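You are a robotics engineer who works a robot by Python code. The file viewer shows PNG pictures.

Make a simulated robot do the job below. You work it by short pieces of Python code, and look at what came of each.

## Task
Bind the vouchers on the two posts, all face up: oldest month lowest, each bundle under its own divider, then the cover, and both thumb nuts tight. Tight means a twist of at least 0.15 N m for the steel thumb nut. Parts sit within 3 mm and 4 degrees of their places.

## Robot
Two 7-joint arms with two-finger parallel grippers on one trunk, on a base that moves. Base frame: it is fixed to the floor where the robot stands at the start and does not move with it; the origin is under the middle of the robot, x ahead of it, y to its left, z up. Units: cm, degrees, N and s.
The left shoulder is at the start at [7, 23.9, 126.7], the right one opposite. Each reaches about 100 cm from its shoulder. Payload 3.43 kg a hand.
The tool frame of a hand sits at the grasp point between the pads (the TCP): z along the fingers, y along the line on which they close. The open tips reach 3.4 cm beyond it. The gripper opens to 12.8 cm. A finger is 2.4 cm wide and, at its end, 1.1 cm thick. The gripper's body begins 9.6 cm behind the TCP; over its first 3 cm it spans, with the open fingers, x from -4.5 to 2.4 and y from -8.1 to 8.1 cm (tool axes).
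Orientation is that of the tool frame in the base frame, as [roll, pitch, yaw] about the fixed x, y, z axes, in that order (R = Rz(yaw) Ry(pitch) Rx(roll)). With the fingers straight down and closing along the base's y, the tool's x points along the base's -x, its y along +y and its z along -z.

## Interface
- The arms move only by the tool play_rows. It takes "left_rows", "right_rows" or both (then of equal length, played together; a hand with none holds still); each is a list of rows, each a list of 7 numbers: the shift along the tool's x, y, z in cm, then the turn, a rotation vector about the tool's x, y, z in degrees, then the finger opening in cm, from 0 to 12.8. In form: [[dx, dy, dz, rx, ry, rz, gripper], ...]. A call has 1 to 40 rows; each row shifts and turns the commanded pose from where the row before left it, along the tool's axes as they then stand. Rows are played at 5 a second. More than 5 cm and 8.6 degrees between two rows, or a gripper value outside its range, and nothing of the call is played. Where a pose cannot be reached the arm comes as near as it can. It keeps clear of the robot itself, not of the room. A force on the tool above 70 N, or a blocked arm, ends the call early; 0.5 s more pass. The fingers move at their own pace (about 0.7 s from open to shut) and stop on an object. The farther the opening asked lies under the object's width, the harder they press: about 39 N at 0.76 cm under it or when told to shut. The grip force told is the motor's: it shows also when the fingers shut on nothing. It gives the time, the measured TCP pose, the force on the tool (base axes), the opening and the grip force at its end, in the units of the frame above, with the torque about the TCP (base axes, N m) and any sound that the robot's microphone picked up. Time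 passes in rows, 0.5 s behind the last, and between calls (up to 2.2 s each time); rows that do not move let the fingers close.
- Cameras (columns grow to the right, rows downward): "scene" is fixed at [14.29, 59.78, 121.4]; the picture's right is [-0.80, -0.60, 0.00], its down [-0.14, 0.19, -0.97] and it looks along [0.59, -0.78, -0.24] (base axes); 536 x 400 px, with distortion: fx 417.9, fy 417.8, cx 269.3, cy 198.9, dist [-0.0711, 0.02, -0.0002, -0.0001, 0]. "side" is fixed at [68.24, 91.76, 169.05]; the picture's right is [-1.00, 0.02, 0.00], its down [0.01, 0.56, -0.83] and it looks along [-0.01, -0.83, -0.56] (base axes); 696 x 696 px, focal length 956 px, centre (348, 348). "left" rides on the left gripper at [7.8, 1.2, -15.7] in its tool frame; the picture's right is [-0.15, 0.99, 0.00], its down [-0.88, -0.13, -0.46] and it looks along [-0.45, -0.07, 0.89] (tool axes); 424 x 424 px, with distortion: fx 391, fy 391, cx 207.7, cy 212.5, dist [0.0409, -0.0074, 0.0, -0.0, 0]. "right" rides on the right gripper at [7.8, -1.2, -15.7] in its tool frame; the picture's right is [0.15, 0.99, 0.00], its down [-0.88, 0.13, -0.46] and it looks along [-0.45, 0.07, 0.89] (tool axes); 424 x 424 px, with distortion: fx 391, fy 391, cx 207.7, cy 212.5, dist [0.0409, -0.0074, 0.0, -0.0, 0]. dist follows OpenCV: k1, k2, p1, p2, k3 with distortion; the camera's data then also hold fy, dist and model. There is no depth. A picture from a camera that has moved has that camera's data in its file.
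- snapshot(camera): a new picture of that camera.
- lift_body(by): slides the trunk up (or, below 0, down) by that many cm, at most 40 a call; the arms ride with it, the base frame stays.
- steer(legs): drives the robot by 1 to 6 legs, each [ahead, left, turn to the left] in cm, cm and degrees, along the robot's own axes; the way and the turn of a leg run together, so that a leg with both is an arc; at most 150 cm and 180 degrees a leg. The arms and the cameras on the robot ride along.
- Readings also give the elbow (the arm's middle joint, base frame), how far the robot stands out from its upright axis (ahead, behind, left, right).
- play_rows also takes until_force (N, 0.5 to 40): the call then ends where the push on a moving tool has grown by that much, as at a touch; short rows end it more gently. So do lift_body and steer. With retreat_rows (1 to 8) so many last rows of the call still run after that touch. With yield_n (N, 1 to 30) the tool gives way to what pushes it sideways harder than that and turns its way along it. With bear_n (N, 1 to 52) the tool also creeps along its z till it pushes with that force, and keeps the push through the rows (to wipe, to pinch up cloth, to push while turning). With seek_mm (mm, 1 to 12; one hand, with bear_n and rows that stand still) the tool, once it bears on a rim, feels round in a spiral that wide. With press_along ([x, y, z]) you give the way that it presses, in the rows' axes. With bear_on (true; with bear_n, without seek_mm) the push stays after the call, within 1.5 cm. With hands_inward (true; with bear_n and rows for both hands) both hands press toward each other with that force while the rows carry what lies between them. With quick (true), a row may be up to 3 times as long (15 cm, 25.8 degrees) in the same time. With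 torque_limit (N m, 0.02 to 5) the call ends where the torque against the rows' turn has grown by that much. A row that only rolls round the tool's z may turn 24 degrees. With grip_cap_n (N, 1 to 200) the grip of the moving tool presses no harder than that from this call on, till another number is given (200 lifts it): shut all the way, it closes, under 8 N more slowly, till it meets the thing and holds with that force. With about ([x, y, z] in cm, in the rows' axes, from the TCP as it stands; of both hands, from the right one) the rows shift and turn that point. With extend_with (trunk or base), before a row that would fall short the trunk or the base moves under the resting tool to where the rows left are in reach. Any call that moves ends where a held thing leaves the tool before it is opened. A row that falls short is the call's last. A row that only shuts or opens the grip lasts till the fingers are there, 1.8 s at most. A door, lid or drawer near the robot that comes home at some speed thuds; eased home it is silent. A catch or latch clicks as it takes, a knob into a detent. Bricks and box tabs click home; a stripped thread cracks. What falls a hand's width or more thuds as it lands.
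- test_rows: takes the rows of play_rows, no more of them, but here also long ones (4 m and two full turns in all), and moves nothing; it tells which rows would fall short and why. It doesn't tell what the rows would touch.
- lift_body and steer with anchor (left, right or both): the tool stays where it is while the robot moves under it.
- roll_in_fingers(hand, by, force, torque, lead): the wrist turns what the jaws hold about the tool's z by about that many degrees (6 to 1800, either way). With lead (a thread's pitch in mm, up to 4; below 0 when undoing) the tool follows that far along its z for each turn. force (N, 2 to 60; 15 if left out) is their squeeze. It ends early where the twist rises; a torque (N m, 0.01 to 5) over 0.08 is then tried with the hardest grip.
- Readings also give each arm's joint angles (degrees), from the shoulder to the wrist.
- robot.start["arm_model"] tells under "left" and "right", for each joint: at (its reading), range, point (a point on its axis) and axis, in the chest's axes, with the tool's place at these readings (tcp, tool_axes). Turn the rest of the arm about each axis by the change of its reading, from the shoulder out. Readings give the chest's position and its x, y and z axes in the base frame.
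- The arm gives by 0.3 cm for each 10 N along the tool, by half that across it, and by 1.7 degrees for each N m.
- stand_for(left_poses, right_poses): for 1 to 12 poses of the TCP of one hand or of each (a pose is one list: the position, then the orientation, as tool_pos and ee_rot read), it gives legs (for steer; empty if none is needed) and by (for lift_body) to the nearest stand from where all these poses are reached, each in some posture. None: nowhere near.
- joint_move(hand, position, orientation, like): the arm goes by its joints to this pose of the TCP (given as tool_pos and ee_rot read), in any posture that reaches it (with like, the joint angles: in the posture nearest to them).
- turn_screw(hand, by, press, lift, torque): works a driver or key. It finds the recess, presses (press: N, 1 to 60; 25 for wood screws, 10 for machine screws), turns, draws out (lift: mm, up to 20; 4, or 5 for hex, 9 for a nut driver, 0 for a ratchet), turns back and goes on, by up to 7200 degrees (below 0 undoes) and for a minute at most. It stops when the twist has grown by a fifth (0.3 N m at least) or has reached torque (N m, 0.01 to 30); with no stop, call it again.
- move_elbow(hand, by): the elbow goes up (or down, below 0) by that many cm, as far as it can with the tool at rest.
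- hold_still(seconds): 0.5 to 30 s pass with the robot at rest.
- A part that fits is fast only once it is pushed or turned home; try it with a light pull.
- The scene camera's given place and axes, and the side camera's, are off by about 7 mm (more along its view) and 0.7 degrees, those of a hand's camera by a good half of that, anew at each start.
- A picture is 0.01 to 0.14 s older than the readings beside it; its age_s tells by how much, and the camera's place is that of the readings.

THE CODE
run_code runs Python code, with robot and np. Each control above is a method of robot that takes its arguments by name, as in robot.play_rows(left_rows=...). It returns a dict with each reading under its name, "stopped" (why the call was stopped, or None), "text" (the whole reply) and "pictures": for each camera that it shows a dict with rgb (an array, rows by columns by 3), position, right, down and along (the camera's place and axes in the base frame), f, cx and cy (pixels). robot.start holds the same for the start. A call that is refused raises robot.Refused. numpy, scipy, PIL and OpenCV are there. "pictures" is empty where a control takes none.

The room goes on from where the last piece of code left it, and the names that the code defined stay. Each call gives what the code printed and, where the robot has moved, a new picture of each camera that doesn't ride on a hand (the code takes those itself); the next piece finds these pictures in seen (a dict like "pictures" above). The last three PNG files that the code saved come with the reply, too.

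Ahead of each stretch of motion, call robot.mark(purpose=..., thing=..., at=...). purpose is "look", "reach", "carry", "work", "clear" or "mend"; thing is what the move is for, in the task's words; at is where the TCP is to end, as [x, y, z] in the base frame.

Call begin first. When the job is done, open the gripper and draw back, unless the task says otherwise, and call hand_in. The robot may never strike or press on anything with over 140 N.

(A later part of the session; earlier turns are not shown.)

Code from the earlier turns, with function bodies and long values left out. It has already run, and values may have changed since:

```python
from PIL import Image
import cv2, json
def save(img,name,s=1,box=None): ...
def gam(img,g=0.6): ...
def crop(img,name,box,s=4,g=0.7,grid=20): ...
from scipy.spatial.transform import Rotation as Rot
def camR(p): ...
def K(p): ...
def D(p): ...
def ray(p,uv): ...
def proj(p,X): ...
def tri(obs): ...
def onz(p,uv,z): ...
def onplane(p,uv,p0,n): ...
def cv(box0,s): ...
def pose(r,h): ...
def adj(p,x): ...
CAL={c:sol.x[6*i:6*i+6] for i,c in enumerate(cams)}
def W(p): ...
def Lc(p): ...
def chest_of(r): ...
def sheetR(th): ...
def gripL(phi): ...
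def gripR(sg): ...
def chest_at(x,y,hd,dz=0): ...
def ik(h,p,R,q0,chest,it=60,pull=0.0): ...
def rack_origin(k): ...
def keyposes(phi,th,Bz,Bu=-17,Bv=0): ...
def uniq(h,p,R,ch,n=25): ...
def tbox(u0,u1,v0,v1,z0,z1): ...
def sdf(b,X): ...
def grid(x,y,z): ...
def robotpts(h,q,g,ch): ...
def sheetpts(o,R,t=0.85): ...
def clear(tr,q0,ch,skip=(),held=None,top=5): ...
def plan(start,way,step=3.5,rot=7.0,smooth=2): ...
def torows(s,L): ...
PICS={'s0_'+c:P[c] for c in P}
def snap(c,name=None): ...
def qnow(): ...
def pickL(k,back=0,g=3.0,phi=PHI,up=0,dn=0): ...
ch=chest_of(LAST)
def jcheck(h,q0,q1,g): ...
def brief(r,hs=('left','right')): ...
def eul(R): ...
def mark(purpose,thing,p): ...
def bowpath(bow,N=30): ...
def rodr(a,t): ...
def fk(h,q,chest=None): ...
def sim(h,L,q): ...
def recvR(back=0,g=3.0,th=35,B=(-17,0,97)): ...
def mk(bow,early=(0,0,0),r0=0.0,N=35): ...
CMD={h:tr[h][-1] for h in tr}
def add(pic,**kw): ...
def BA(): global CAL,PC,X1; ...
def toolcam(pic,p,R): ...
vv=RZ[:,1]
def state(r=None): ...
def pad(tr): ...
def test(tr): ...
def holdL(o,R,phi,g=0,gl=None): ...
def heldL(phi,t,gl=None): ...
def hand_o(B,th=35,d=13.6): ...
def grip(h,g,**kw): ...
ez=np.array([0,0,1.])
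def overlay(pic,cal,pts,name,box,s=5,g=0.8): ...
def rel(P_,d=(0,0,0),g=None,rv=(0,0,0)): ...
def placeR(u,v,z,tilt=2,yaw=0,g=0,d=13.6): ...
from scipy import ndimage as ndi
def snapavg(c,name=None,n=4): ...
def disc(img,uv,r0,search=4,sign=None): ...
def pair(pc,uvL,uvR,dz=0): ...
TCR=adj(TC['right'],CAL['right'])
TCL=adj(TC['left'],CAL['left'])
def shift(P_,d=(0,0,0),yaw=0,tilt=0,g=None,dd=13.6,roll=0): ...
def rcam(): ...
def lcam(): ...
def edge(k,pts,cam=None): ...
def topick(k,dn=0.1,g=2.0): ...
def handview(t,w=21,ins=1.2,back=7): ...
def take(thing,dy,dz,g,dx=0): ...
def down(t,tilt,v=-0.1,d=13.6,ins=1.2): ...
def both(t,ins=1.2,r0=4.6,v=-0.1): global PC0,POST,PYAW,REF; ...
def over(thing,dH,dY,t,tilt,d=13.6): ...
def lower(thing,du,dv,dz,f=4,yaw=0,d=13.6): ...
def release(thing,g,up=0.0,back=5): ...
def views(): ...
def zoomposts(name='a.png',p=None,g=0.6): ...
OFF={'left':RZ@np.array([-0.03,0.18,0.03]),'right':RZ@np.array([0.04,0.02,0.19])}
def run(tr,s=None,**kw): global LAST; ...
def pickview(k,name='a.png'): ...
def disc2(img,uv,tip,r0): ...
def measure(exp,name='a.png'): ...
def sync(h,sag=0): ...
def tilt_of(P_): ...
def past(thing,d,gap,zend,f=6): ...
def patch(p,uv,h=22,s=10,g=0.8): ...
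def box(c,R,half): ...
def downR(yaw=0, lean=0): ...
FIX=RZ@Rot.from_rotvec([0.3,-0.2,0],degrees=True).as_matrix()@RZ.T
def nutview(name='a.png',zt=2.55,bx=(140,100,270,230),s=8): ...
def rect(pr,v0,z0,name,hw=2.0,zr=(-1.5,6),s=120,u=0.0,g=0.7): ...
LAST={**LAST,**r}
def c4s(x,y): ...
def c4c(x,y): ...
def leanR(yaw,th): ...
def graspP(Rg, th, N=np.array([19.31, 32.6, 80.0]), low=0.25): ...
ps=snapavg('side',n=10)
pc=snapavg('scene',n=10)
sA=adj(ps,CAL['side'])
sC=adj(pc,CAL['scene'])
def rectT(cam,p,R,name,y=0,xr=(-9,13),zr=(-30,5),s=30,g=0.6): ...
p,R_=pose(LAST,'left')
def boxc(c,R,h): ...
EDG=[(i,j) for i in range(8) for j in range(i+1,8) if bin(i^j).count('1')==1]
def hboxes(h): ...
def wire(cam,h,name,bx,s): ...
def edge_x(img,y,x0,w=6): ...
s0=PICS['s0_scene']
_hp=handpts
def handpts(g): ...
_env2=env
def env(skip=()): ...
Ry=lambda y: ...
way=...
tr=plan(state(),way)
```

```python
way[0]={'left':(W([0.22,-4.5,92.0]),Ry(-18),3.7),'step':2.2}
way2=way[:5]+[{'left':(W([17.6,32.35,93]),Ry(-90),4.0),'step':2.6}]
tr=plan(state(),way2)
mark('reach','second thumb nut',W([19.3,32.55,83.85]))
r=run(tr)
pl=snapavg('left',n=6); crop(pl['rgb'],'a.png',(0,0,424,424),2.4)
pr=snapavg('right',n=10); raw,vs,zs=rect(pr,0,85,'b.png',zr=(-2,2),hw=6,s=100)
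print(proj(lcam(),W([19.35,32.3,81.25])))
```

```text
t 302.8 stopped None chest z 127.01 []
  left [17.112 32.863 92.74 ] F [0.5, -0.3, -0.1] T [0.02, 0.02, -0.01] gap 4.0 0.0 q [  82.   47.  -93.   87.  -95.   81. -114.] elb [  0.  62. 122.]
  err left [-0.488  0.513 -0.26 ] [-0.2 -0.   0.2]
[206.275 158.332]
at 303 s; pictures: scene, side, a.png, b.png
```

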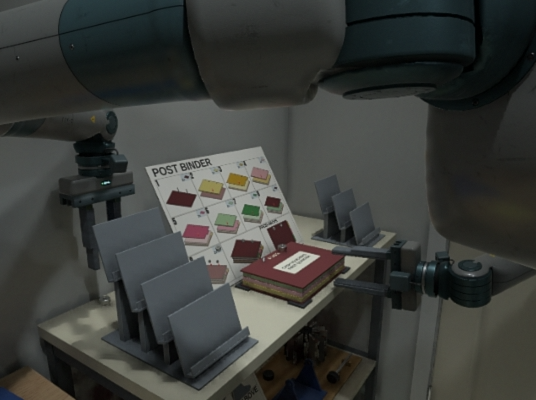

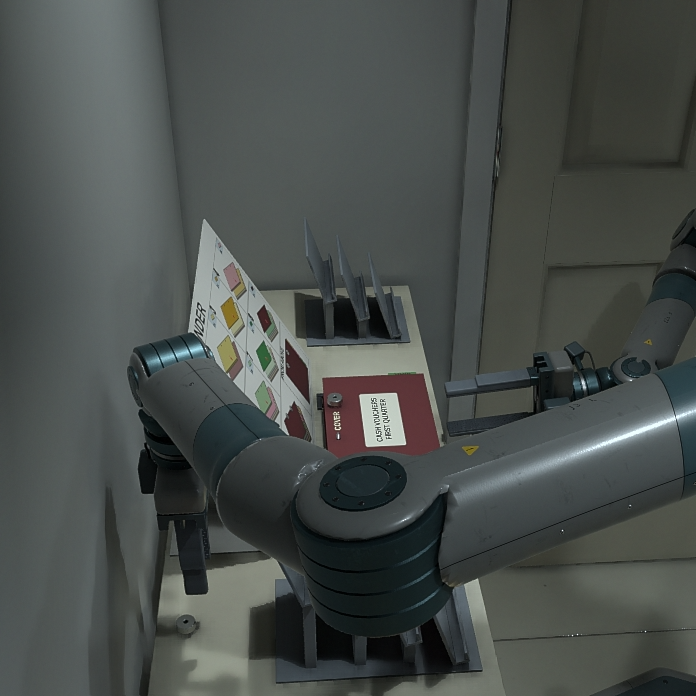

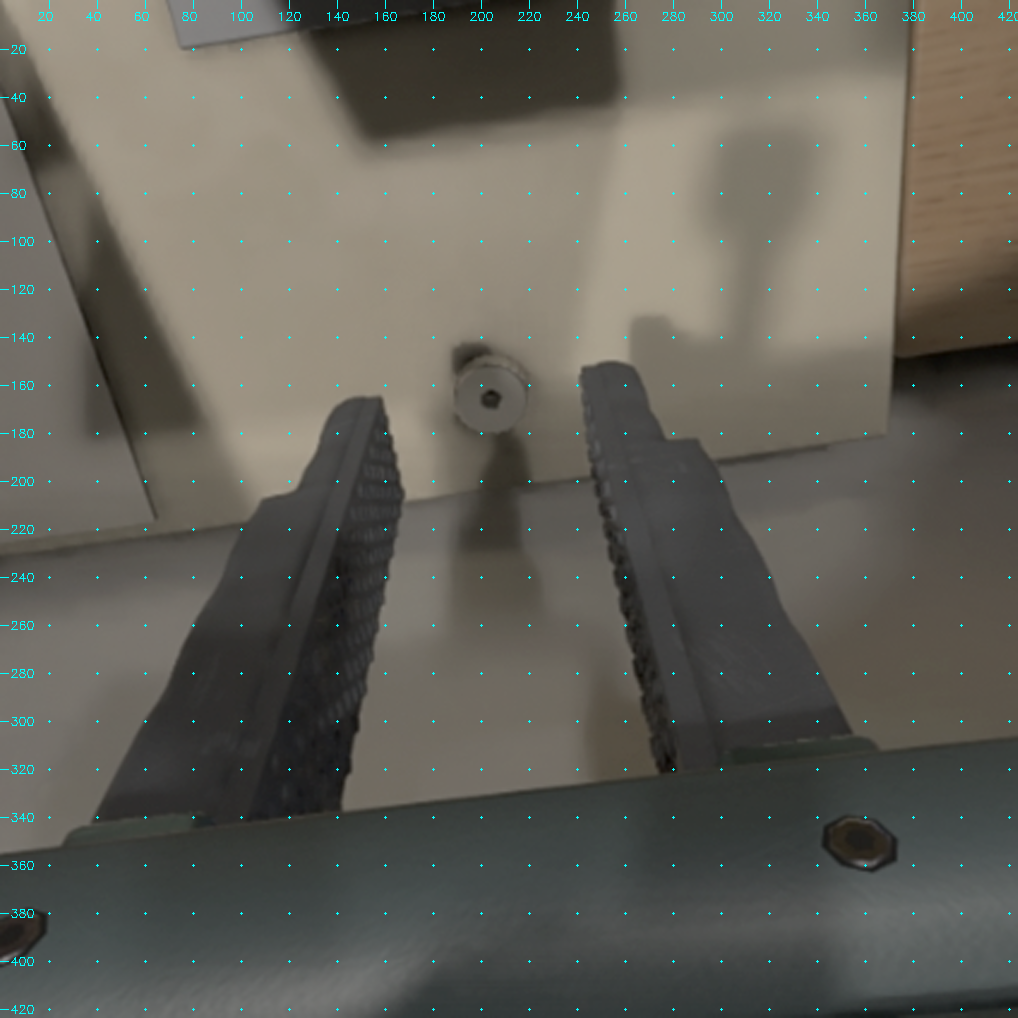

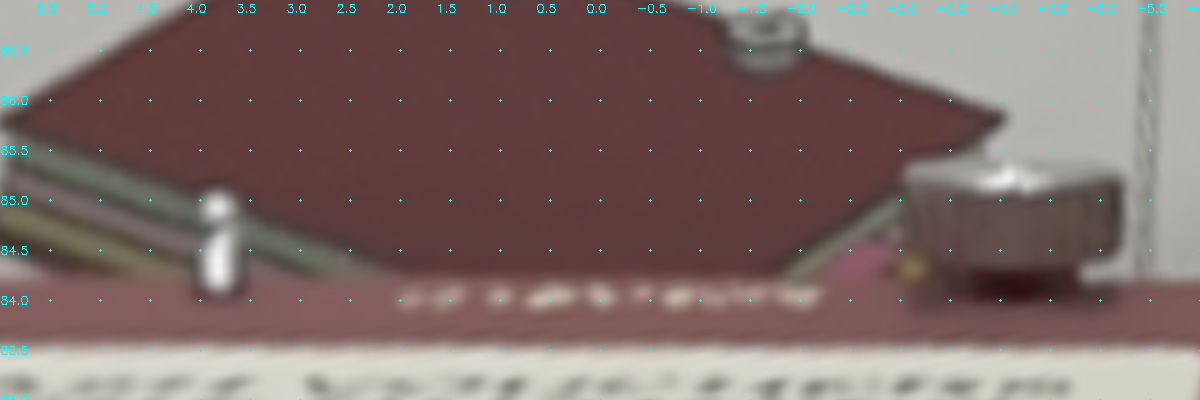

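```python
p,R_=pose(LAST,'left'); CMD['left']=(p-OFF['left'],CMD['left'][1],4.0); print(Lc(CMD['left'][0]))
crop(pl['rgb'],'a.png',(174,134,234,194),16,grid=10)
h=disc(pl['rgb'],(203.8,165.8),4,search=3,sign=-1); print(h)
NV2=[(dict(lcam()),h[0])]
for z in (81.1,81.3): print(Lc(onz(lcam(),h[0],z)))
print('table edge',[Lc(onz(lcam(),uv,80)).round(2) for uv in[(20,228),(200,205.5),(360,182)]])
ps=snapavg('side',n=8); sA=adj(ps,CAL['side']); wire(sA,'left','b.png',(100,320,300,660),3)
pc=snapavg('scene',n=8); sC=adj(pc,CAL['scene']); wire(sC,'left','c.png',(30,100,190,320),5)
```

```text
[17.312 32.623 92.69 ]
(array([204.129, 165.794]), np.float64(4.125889533426558), np.float64(3.5446867314701214))
[19.537 32.342 81.1  ]
[19.464 32.353 81.3  ]
table edge [array([22.86, 16.98, 80.  ]), array([23.14, 31.45, 80.  ]), array([23.1, 43.8, 80. ])]
at 303 s; pictures: a.png, b.png, c.png
```

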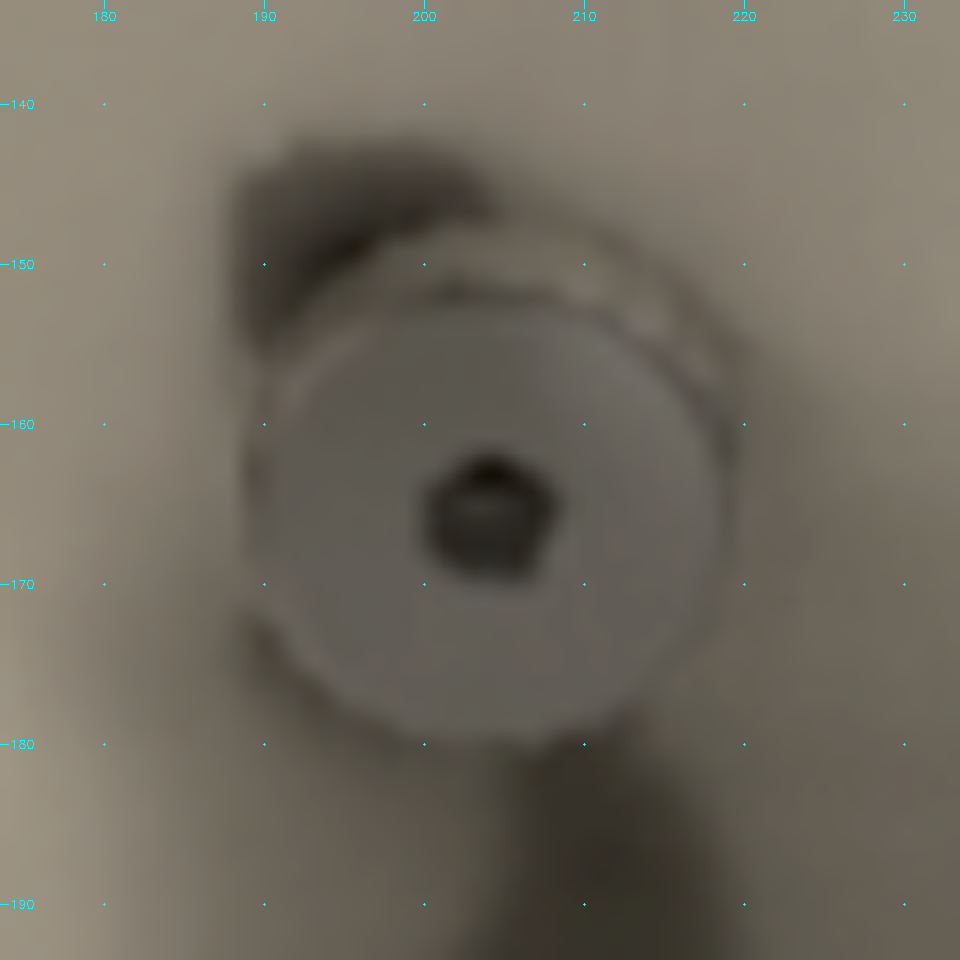

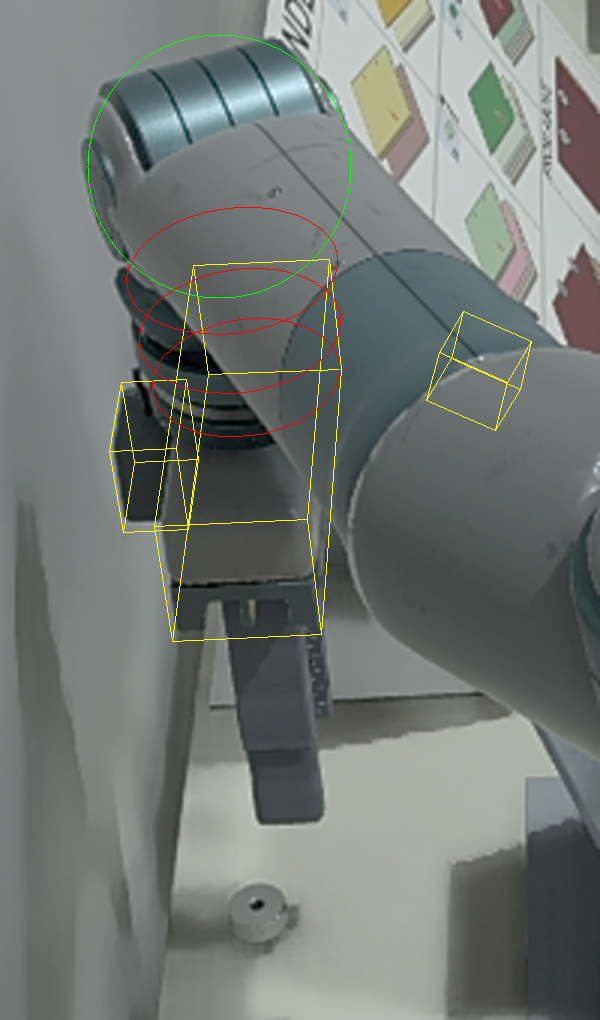

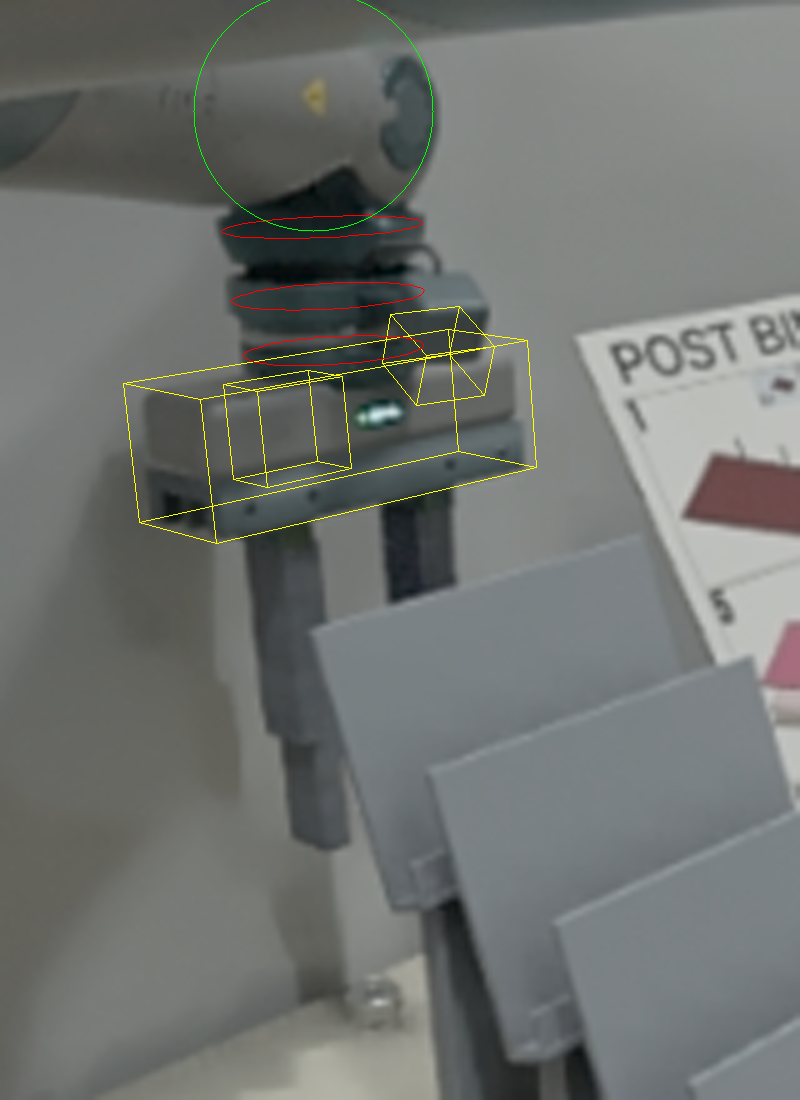

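```python
Rg=CMD['left'][1]
tr=plan(state(),[{'left':(W([19.0,32.38,87.5]),Rg,3.8),'step':2.0},{'left':(W([19.42,32.35,85.2]),Rg,3.6),'n':2},{'left':(W([19.42,32.35,83.95]),Rg,3.4),'n':2}])
q=clear(tr,qnow(),ch,skip=('posts','stack'),top=6)
r=run(tr,until_force=4)
pl=snapavg('left',n=6); crop(pl['rgb'],'a.png',(140,120,270,250),8,grid=10)
ps=snapavg('side',n=8); crop(ps['rgb'],'b.png',(100,380,320,680),3.5)
pc=snapavg('scene',n=8); crop(pc['rgb'],'c.png',(30,130,190,320),5)
```

```text
rows 9 [(('left', 'fing', 'table'), 0.3, 8), (('left', 'wrist', 'wallB'), 0.7, 8), (('left', 'body', 'wallB'), 0.9, 6), (('left', 'cam', 'janD_sup'), 1.4, 8), (('left', 'flange', 'wallB'), 1.9, 6), (('left', 'fore', 'wallB'), 2.7, 6)]
left end [  75.   42.  -95.   75.  -97.   73. -120.] min [  75.   42.  -95.   75.  -97.   73. -120.] max [  82.   46.  -93.   85.  -95.   80. -115.] err 0.0
t 307.2 stopped None chest z 127.01 []
  left [19.21  32.399 84.04 ] F [-0.3, 0.8, 0.0] T [0.0, -0.01, 0.0] gap 3.41 0.2 q [  75.   43.  -94.   77.  -98.   73. -119.] elb [  0.  59. 118.]
  err left [-0.21   0.049  0.09 ] [-0.6    0.099  0.199]
at 307 s; pictures: scene, side, a.png, b.png, c.png
```

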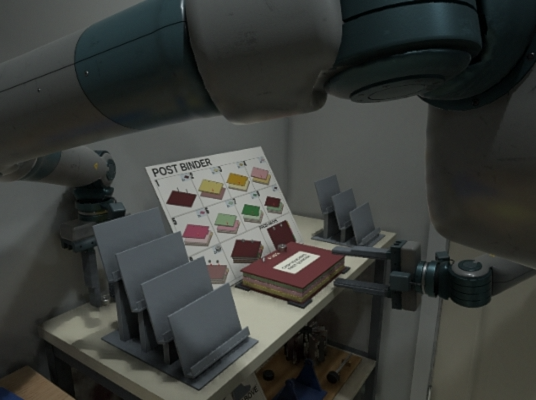

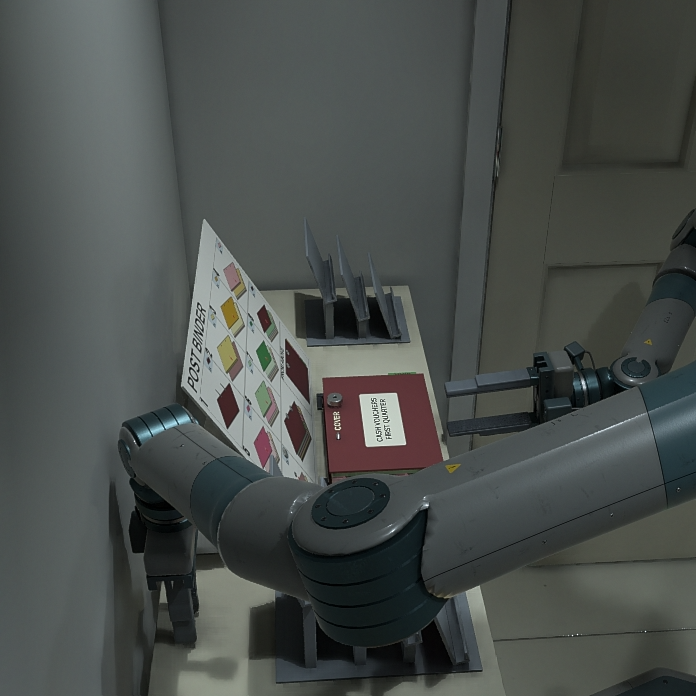

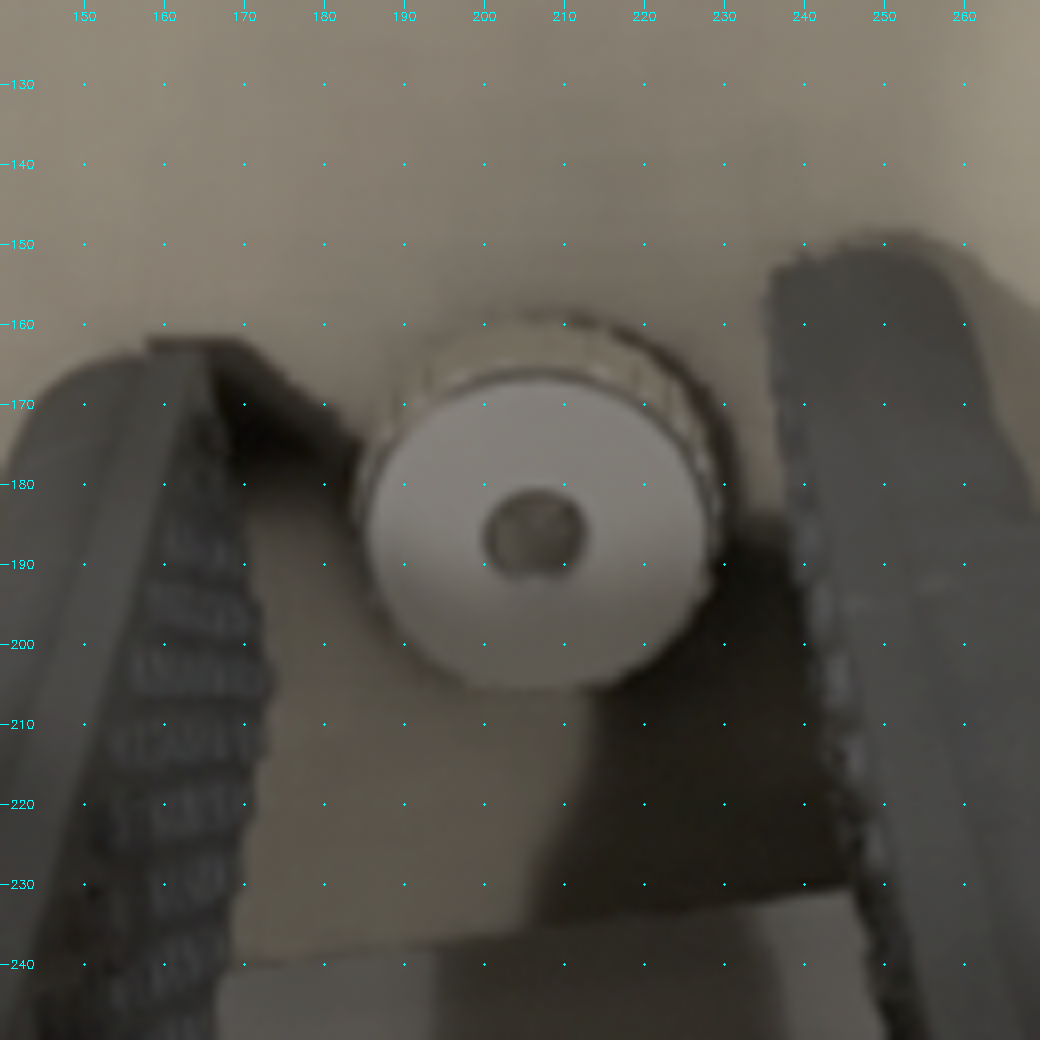

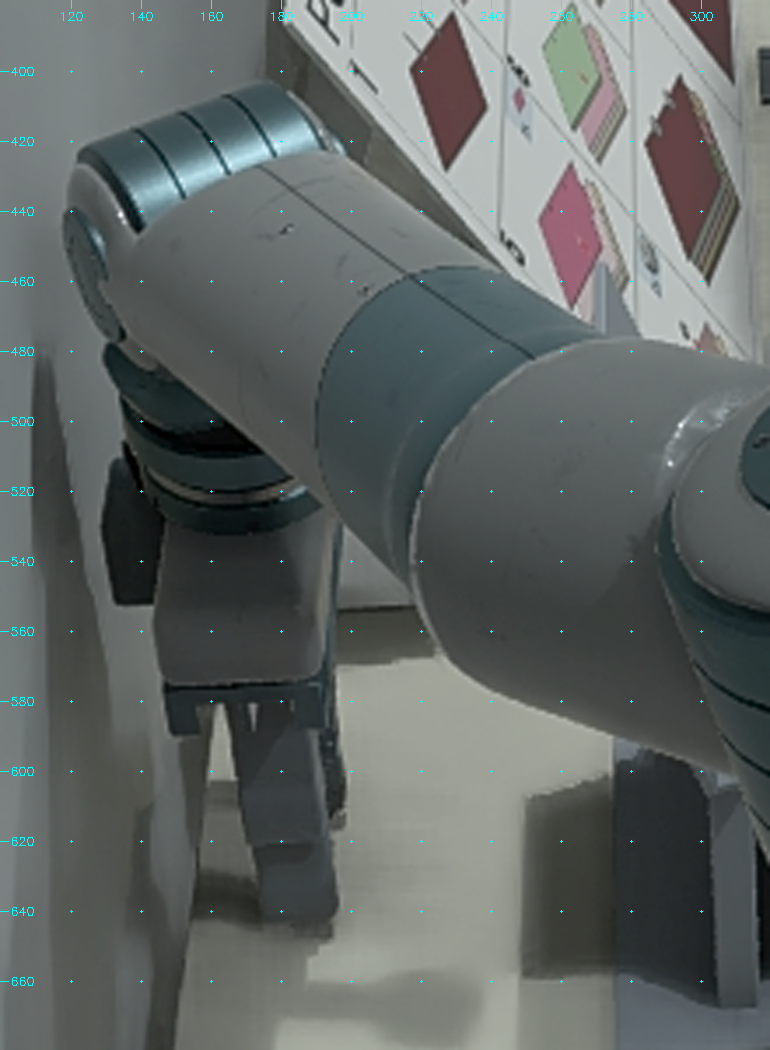

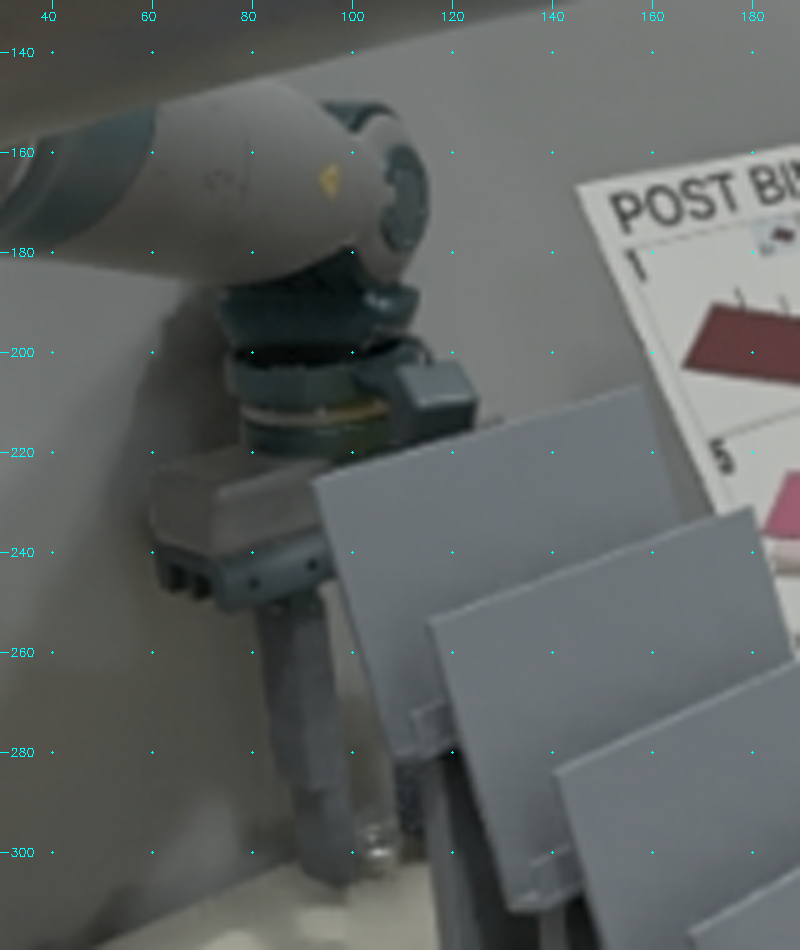

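```python
P0=rel(CMD['left'],(-0.03,0.15,0.15),g=0)
r=run({'left':[(P0[0],P0[1],3.0),P0,P0,P0]})
pl=snapavg('left',n=6); crop(pl['rgb'],'a.png',(140,120,270,250),8,grid=10)
way=[{'left':(W([19.3,32.5,87.0]),Ry(-90),0),'step':1.7},
     {'left':(W([17.6,32.4,95]),Ry(-90),0),'step':3},
     {'left':(W([16,32.3,103]),Ry(-90),0),'step':4.2},
     {'left':(W([11,29.5,108]),Ry(-78),0),'step':4},
     {'left':(W([4,20,107.5]),Ry(-50),0),'step':4.2},
     {'left':(W([0.6,7.5,99]),Ry(-15),0),'step':4.0},
     {'left':(W([0.17,3.7,92.2]),Ry(0),0),'step':2.2}]
tr=plan(state(),way); test(tr); q=clear(tr,qnow(),ch,top=8)
```

```text
t 308.2 stopped None chest z 127.01 []
  left [19.178 32.55  83.95 ] F [-0.1, -0.1, 0.9] T [-0.03, -0.02, 0.0] gap 1.99 38.8 q [  75.   43.  -94.   77.  -98.   73. -119.] elb [  0.  59. 118.]
  text: ['left_mean force: [-0.18, -0.45, 0.71]', 'right_mean force: [-0.09, 0.07, 0.25]']
  err left [-0.272  0.05   0.149] [-0.199 -0.201  0.299]
every row is in reach
rows 24 [(('left', 'fing', 'table'), 0.6, 0), (('left', 'wrist', 'wallB'), 0.7, 0), (('left', 'body', 'wallB'), 0.9, 0), (('left', 'cam', 'janD_sup'), 1.6, 0), (('left', 'flange', 'wallB'), 1.9, 0), (('left', 'fore', 'wallB'), 2.7, 0), (('left', 'fing', 'posts'), 3.7, 23), (('left', 'fing', 'wallB'), 4.2, 0)]
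left end [ 84.  13. -98.  84. -95.  80.   6.] min [  75.   13.  -98.   75.  -98.   74. -121.] max [ 95.  48. -89. 103. -86.  94.   6.] err 0.0
at 308 s; pictures: scene, side, a.png
```

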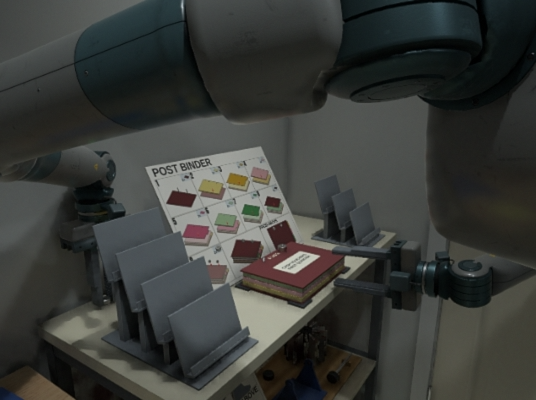

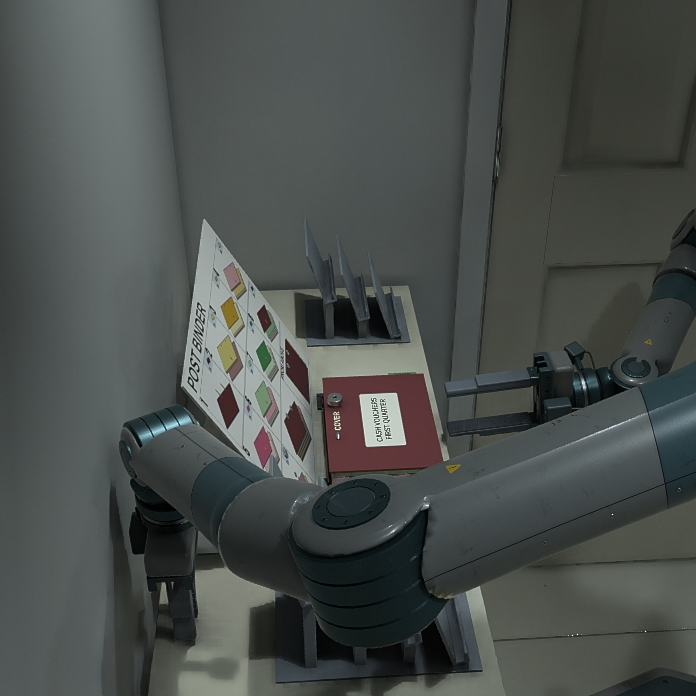

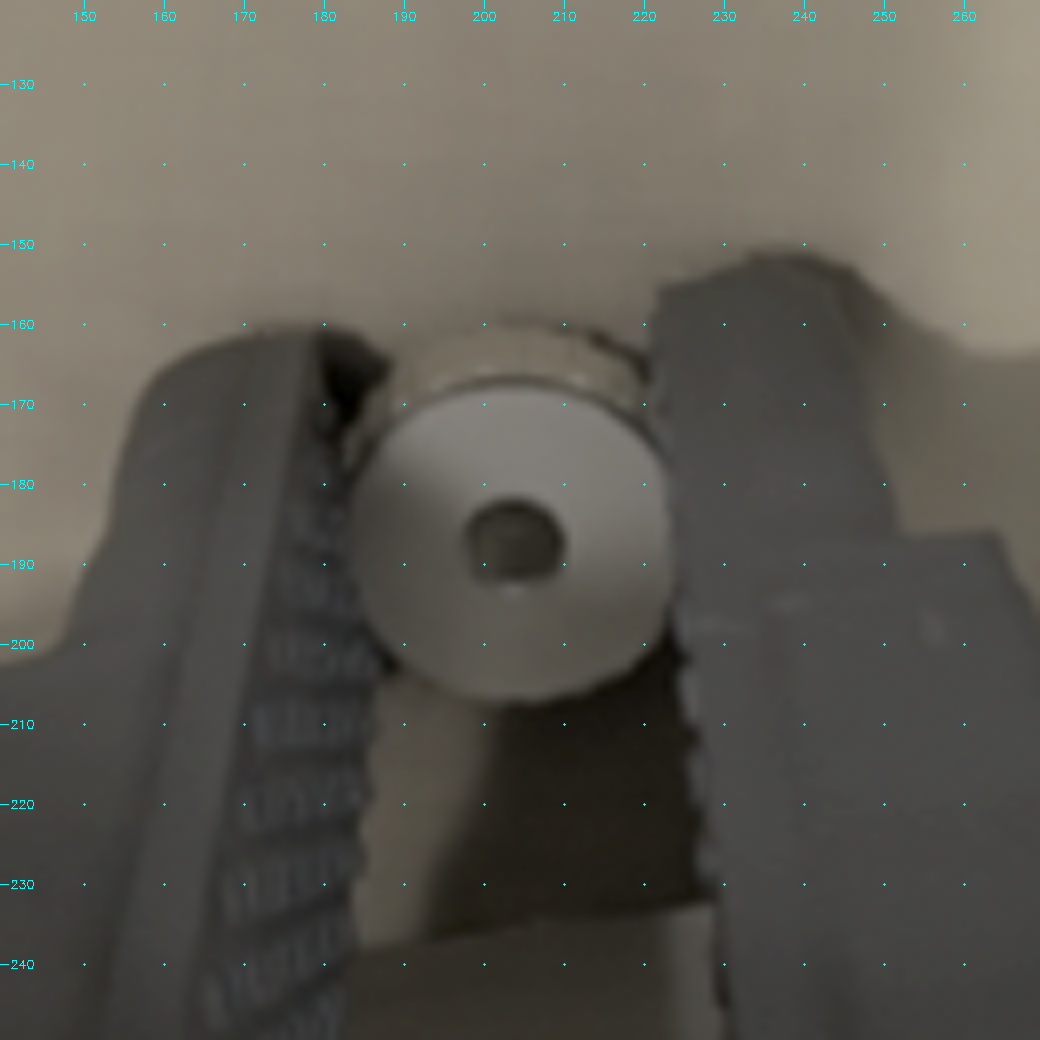

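```python
mark('carry','second thumb nut',W([0.05,3.9,88.3]))
r=run(tr)
pl=snapavg('left',n=6); crop(pl['rgb'],'a.png',(160,120,250,220),10,grid=10)
pr=snapavg('right',n=10); raw,vs,zs=rect(pr,4,85,'b.png',s=140)
ps=snapavg('side',n=8); crop(ps['rgb'],'c.png',(305,375,365,455),12,grid=10)
print(proj(lcam(),W([0.17,3.7,85.0])))
```

```text
t 314.2 stopped None chest z 126.5 []
  left [ 0.16   3.877 92.58 ] F [-0.3, -0.2, 0.5] T [0.01, -0.01, -0.04] gap 1.99 39.0 q [ 83.  14. -96.  86. -96.  82.   8.] elb [  1.  37. 121.]
  err left [-0.01   0.177  0.38 ] [-0.3   -0.     0.099]
[204.269 155.464]
at 314 s; pictures: scene, side, a.png, b.png, c.png
```

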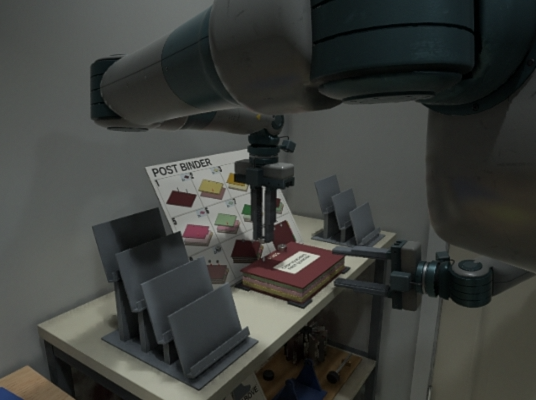

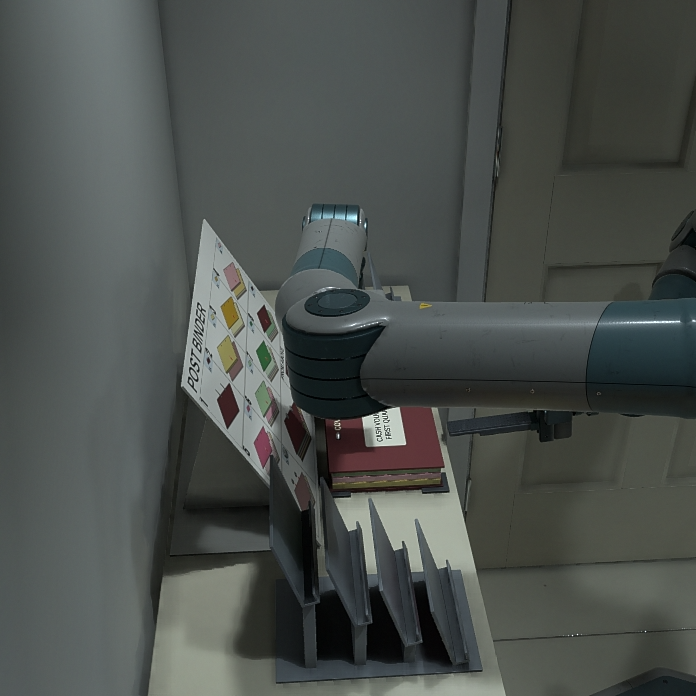

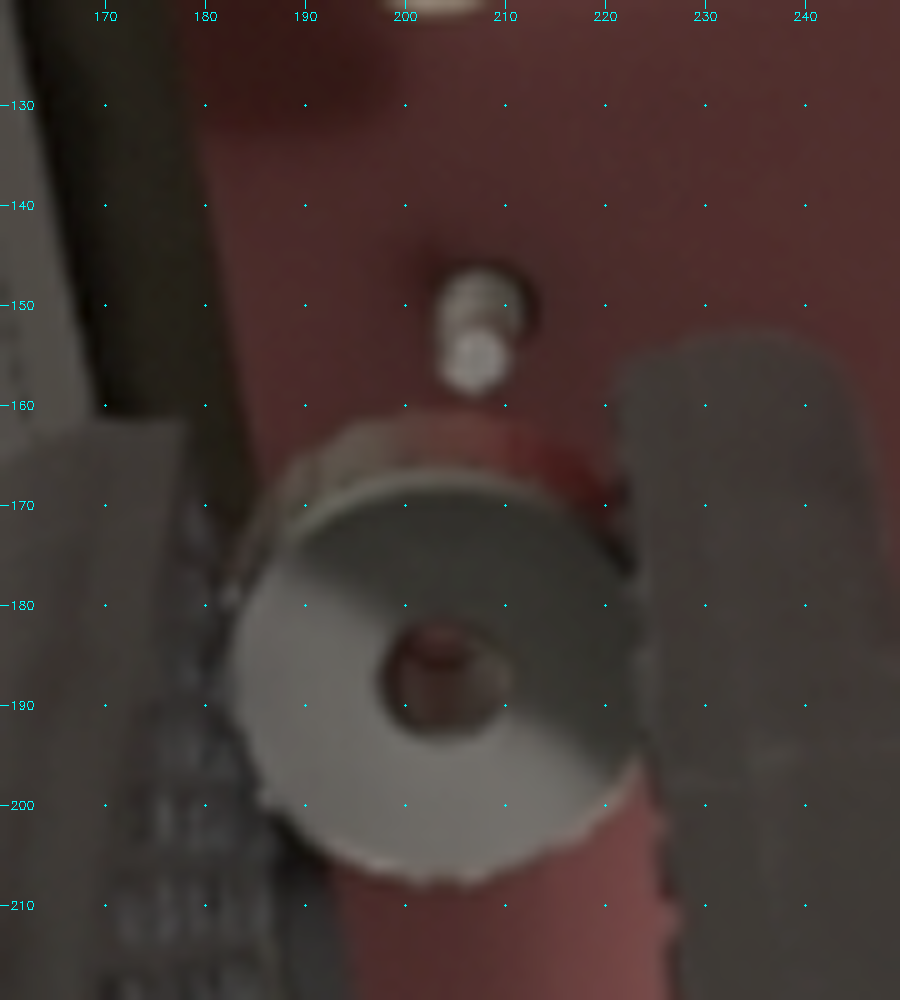

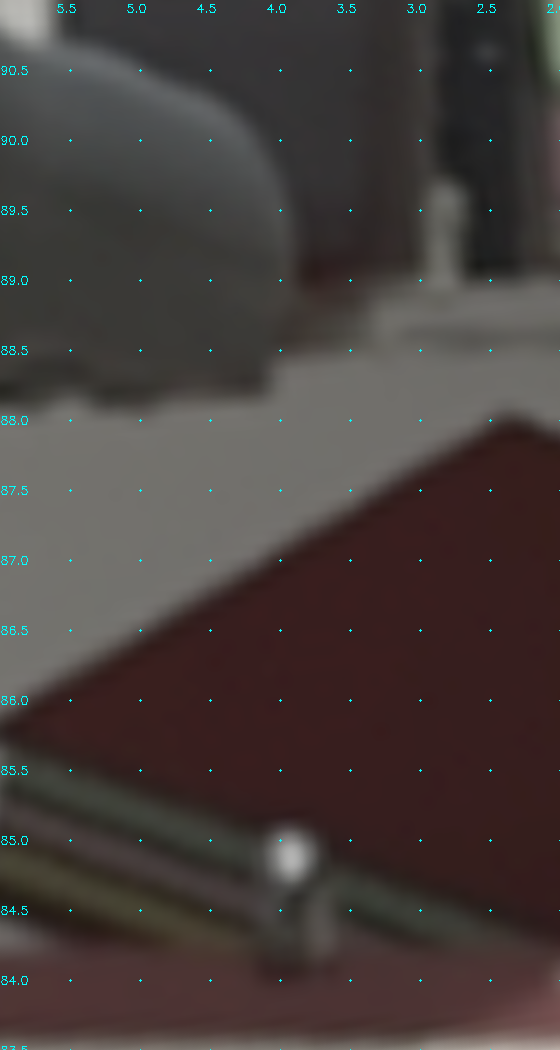

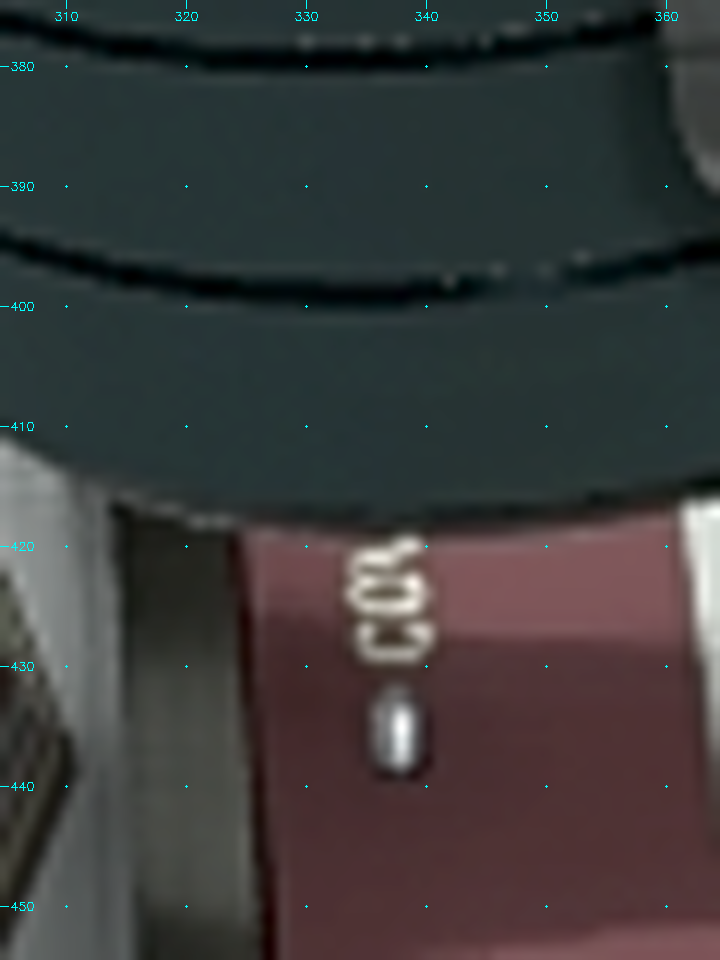

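```python
X=Lc(onz(lcam(),(206.8,155.3),84.72)); Y=onplane(TCL,(203.8,187.5),ez*2.68,ez); Nn=Lc(CMD['left'][0]+CMD['left'][1]@Y); print(X,Y,Nn)
d=X-Nn; R=CMD['left'][1]; c=Lc(CMD['left'][0]); tgt=np.array([c[0]+d[0],c[1]+0.5*d[1],89.0]); print(d,tgt)
tr=plan(state(),[{'left':(W(tgt),R,0),'n':3}],smooth=1)
r=run(tr)
pr=snapavg('right',n=10); raw,vs,zs=rect(pr,4,85,'a.png',zr=(-1.5,2),s=240,g=0.55)
ps=snapavg('side',n=8); crop(ps['rgb'],'b.png',(305,385,365,465),12,grid=10)
pl=snapavg('left',n=6); crop(pl['rgb'],'c.png',(140,30,280,230),5,grid=10)
```

```text
[ 0.035  3.808 84.72 ] [-0.071 -0.009  2.68 ] [ 0.188  3.785 89.52 ]
[-0.153  0.023 -4.8  ] [ 0.017  3.712 89.   ]
t 315.5 stopped None chest z 126.5 []
  left [ 0.034  3.774 89.29 ] F [0.2, -0.1, -0.5] T [0.01, -0.03, 0.0] gap 1.99 38.6 q [ 81.  14. -97.  84. -99.  80.   7.] elb [  1.  37. 120.]
  err left [0.017 0.062 0.29 ] [-0.3   -0.     0.099]
at 316 s; pictures: scene, side, a.png, b.png, c.png
```

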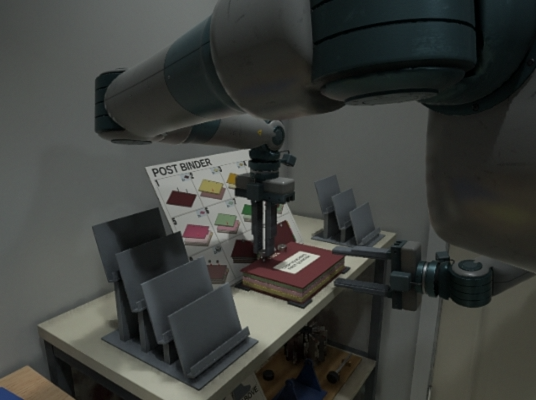

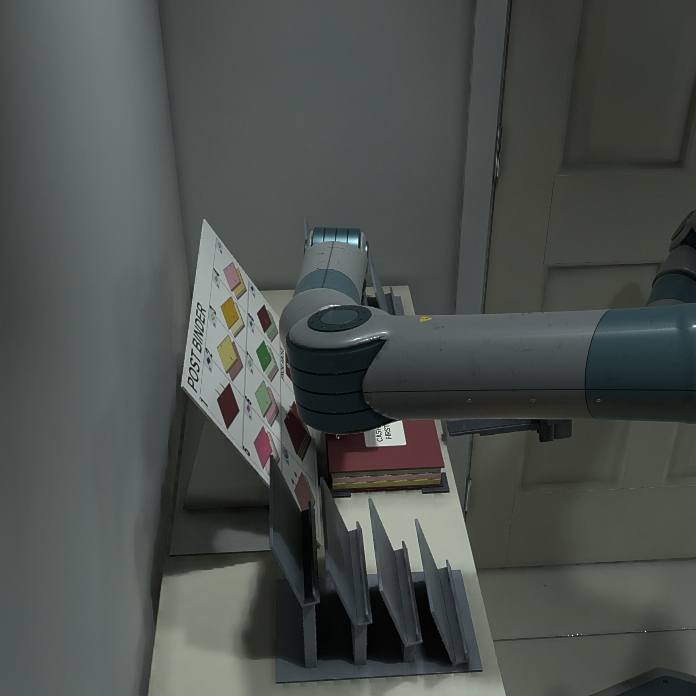

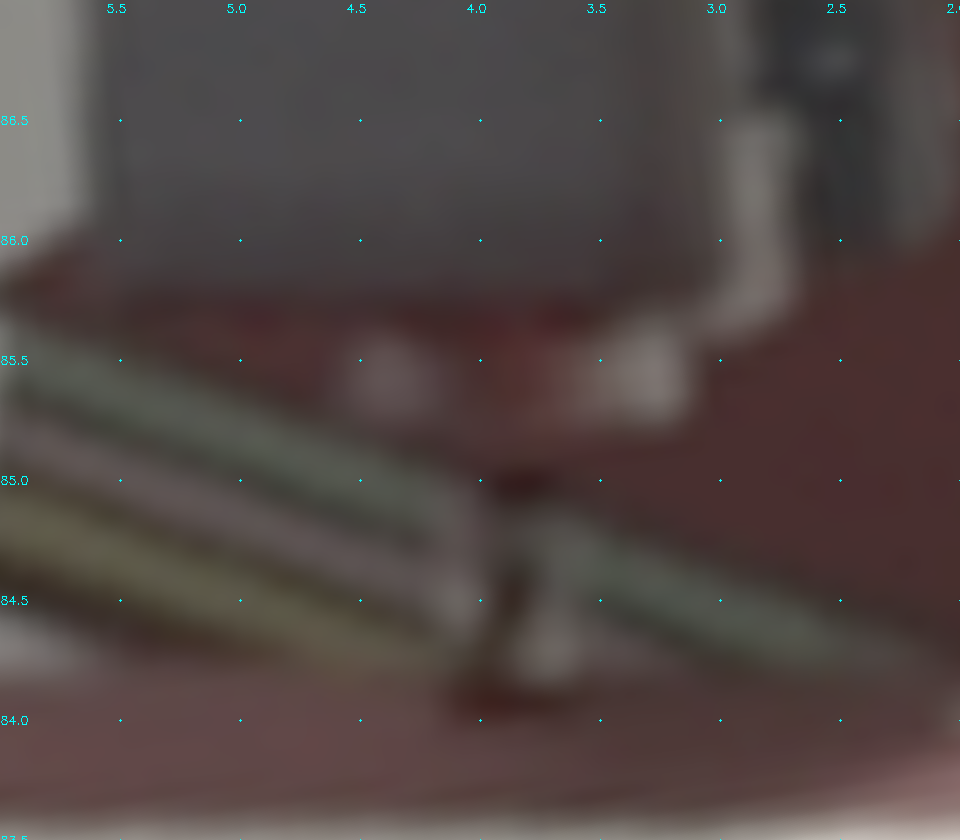

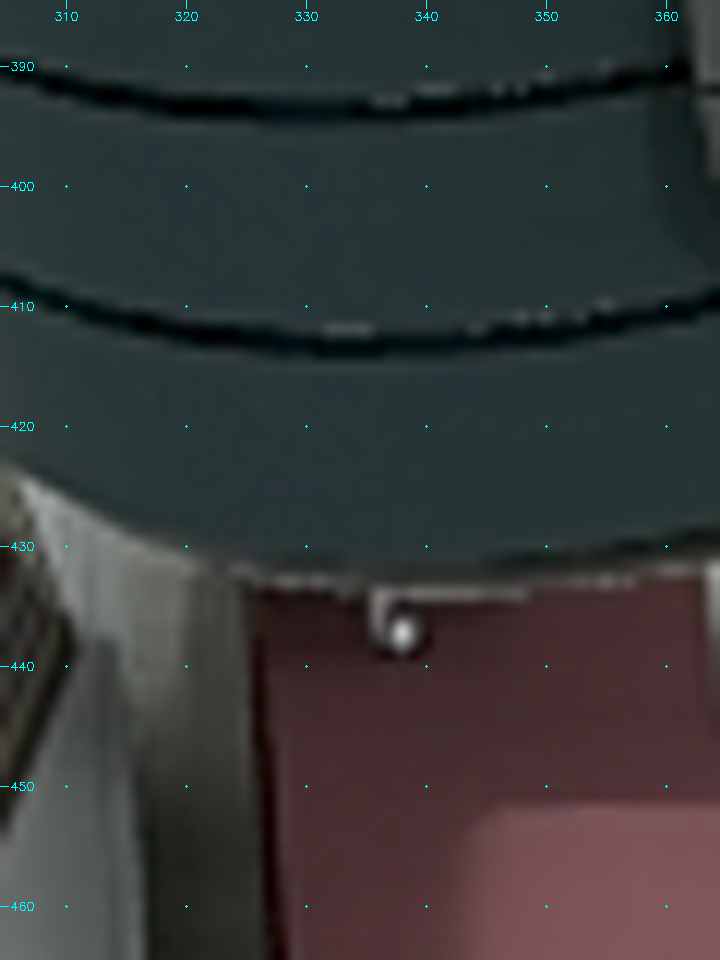

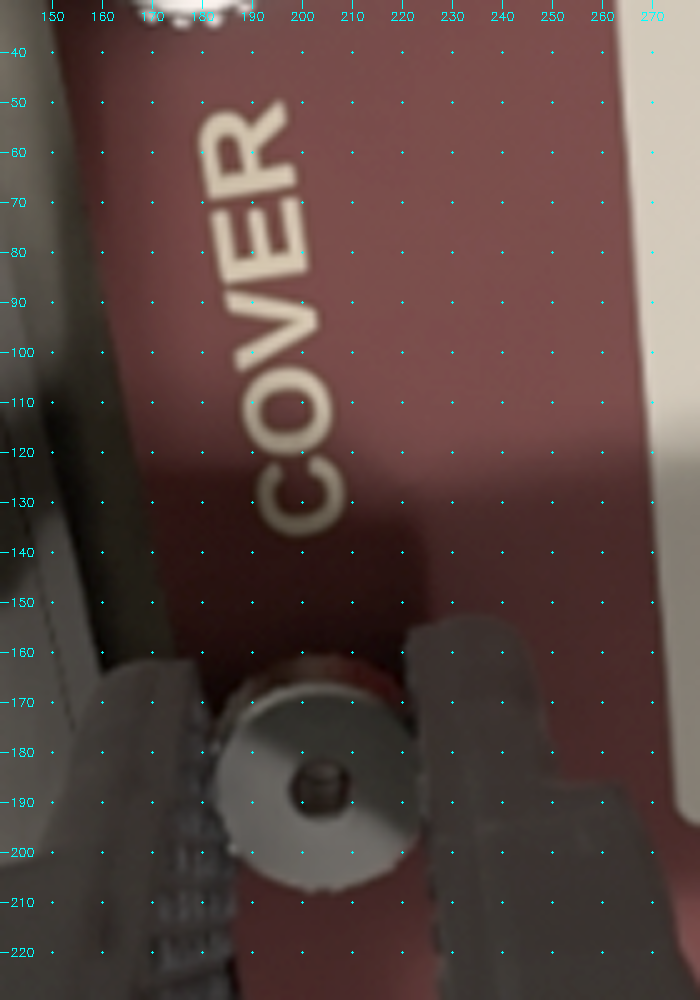

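```python
tr=plan(state(),[{'left':(W([0.01,3.76,88.8]),R,0),'n':1},{'left':(W([0.01,3.76,87.7]),R,0),'n':12}],smooth=0)
r=run(tr,until_force=3)
pr=snapavg('right',n=10); raw,vs,zs=rect(pr,4,85,'a.png',zr=(-1.5,2),s=240,g=0.55)
pl=snapavg('left',n=6); crop(pl['rgb'],'c.png',(160,140,250,230),8,grid=10)
```

```text
t 318.0 stopped stopped in row 10 (left hand): the force on the tool changed by as much as was asked; the commanded pose now lies on the row's line, as far along as the tool got chest z 126.49 []
  left [ 0.056  3.813 88.4  ] F [0.3, 0.5, -1.8] T [0.01, 0.05, 0.0] gap 1.99 39.0 q [ 80.  14. -97.  84. -99.  79.   7.] elb [  0.  37. 119.]
  short by [-0.   -0.   -0.65]
  err left [0.046 0.053 0.05 ] [-0.3  0.1  0.1]
at 318 s; pictures: scene, side, a.png, c.png
```

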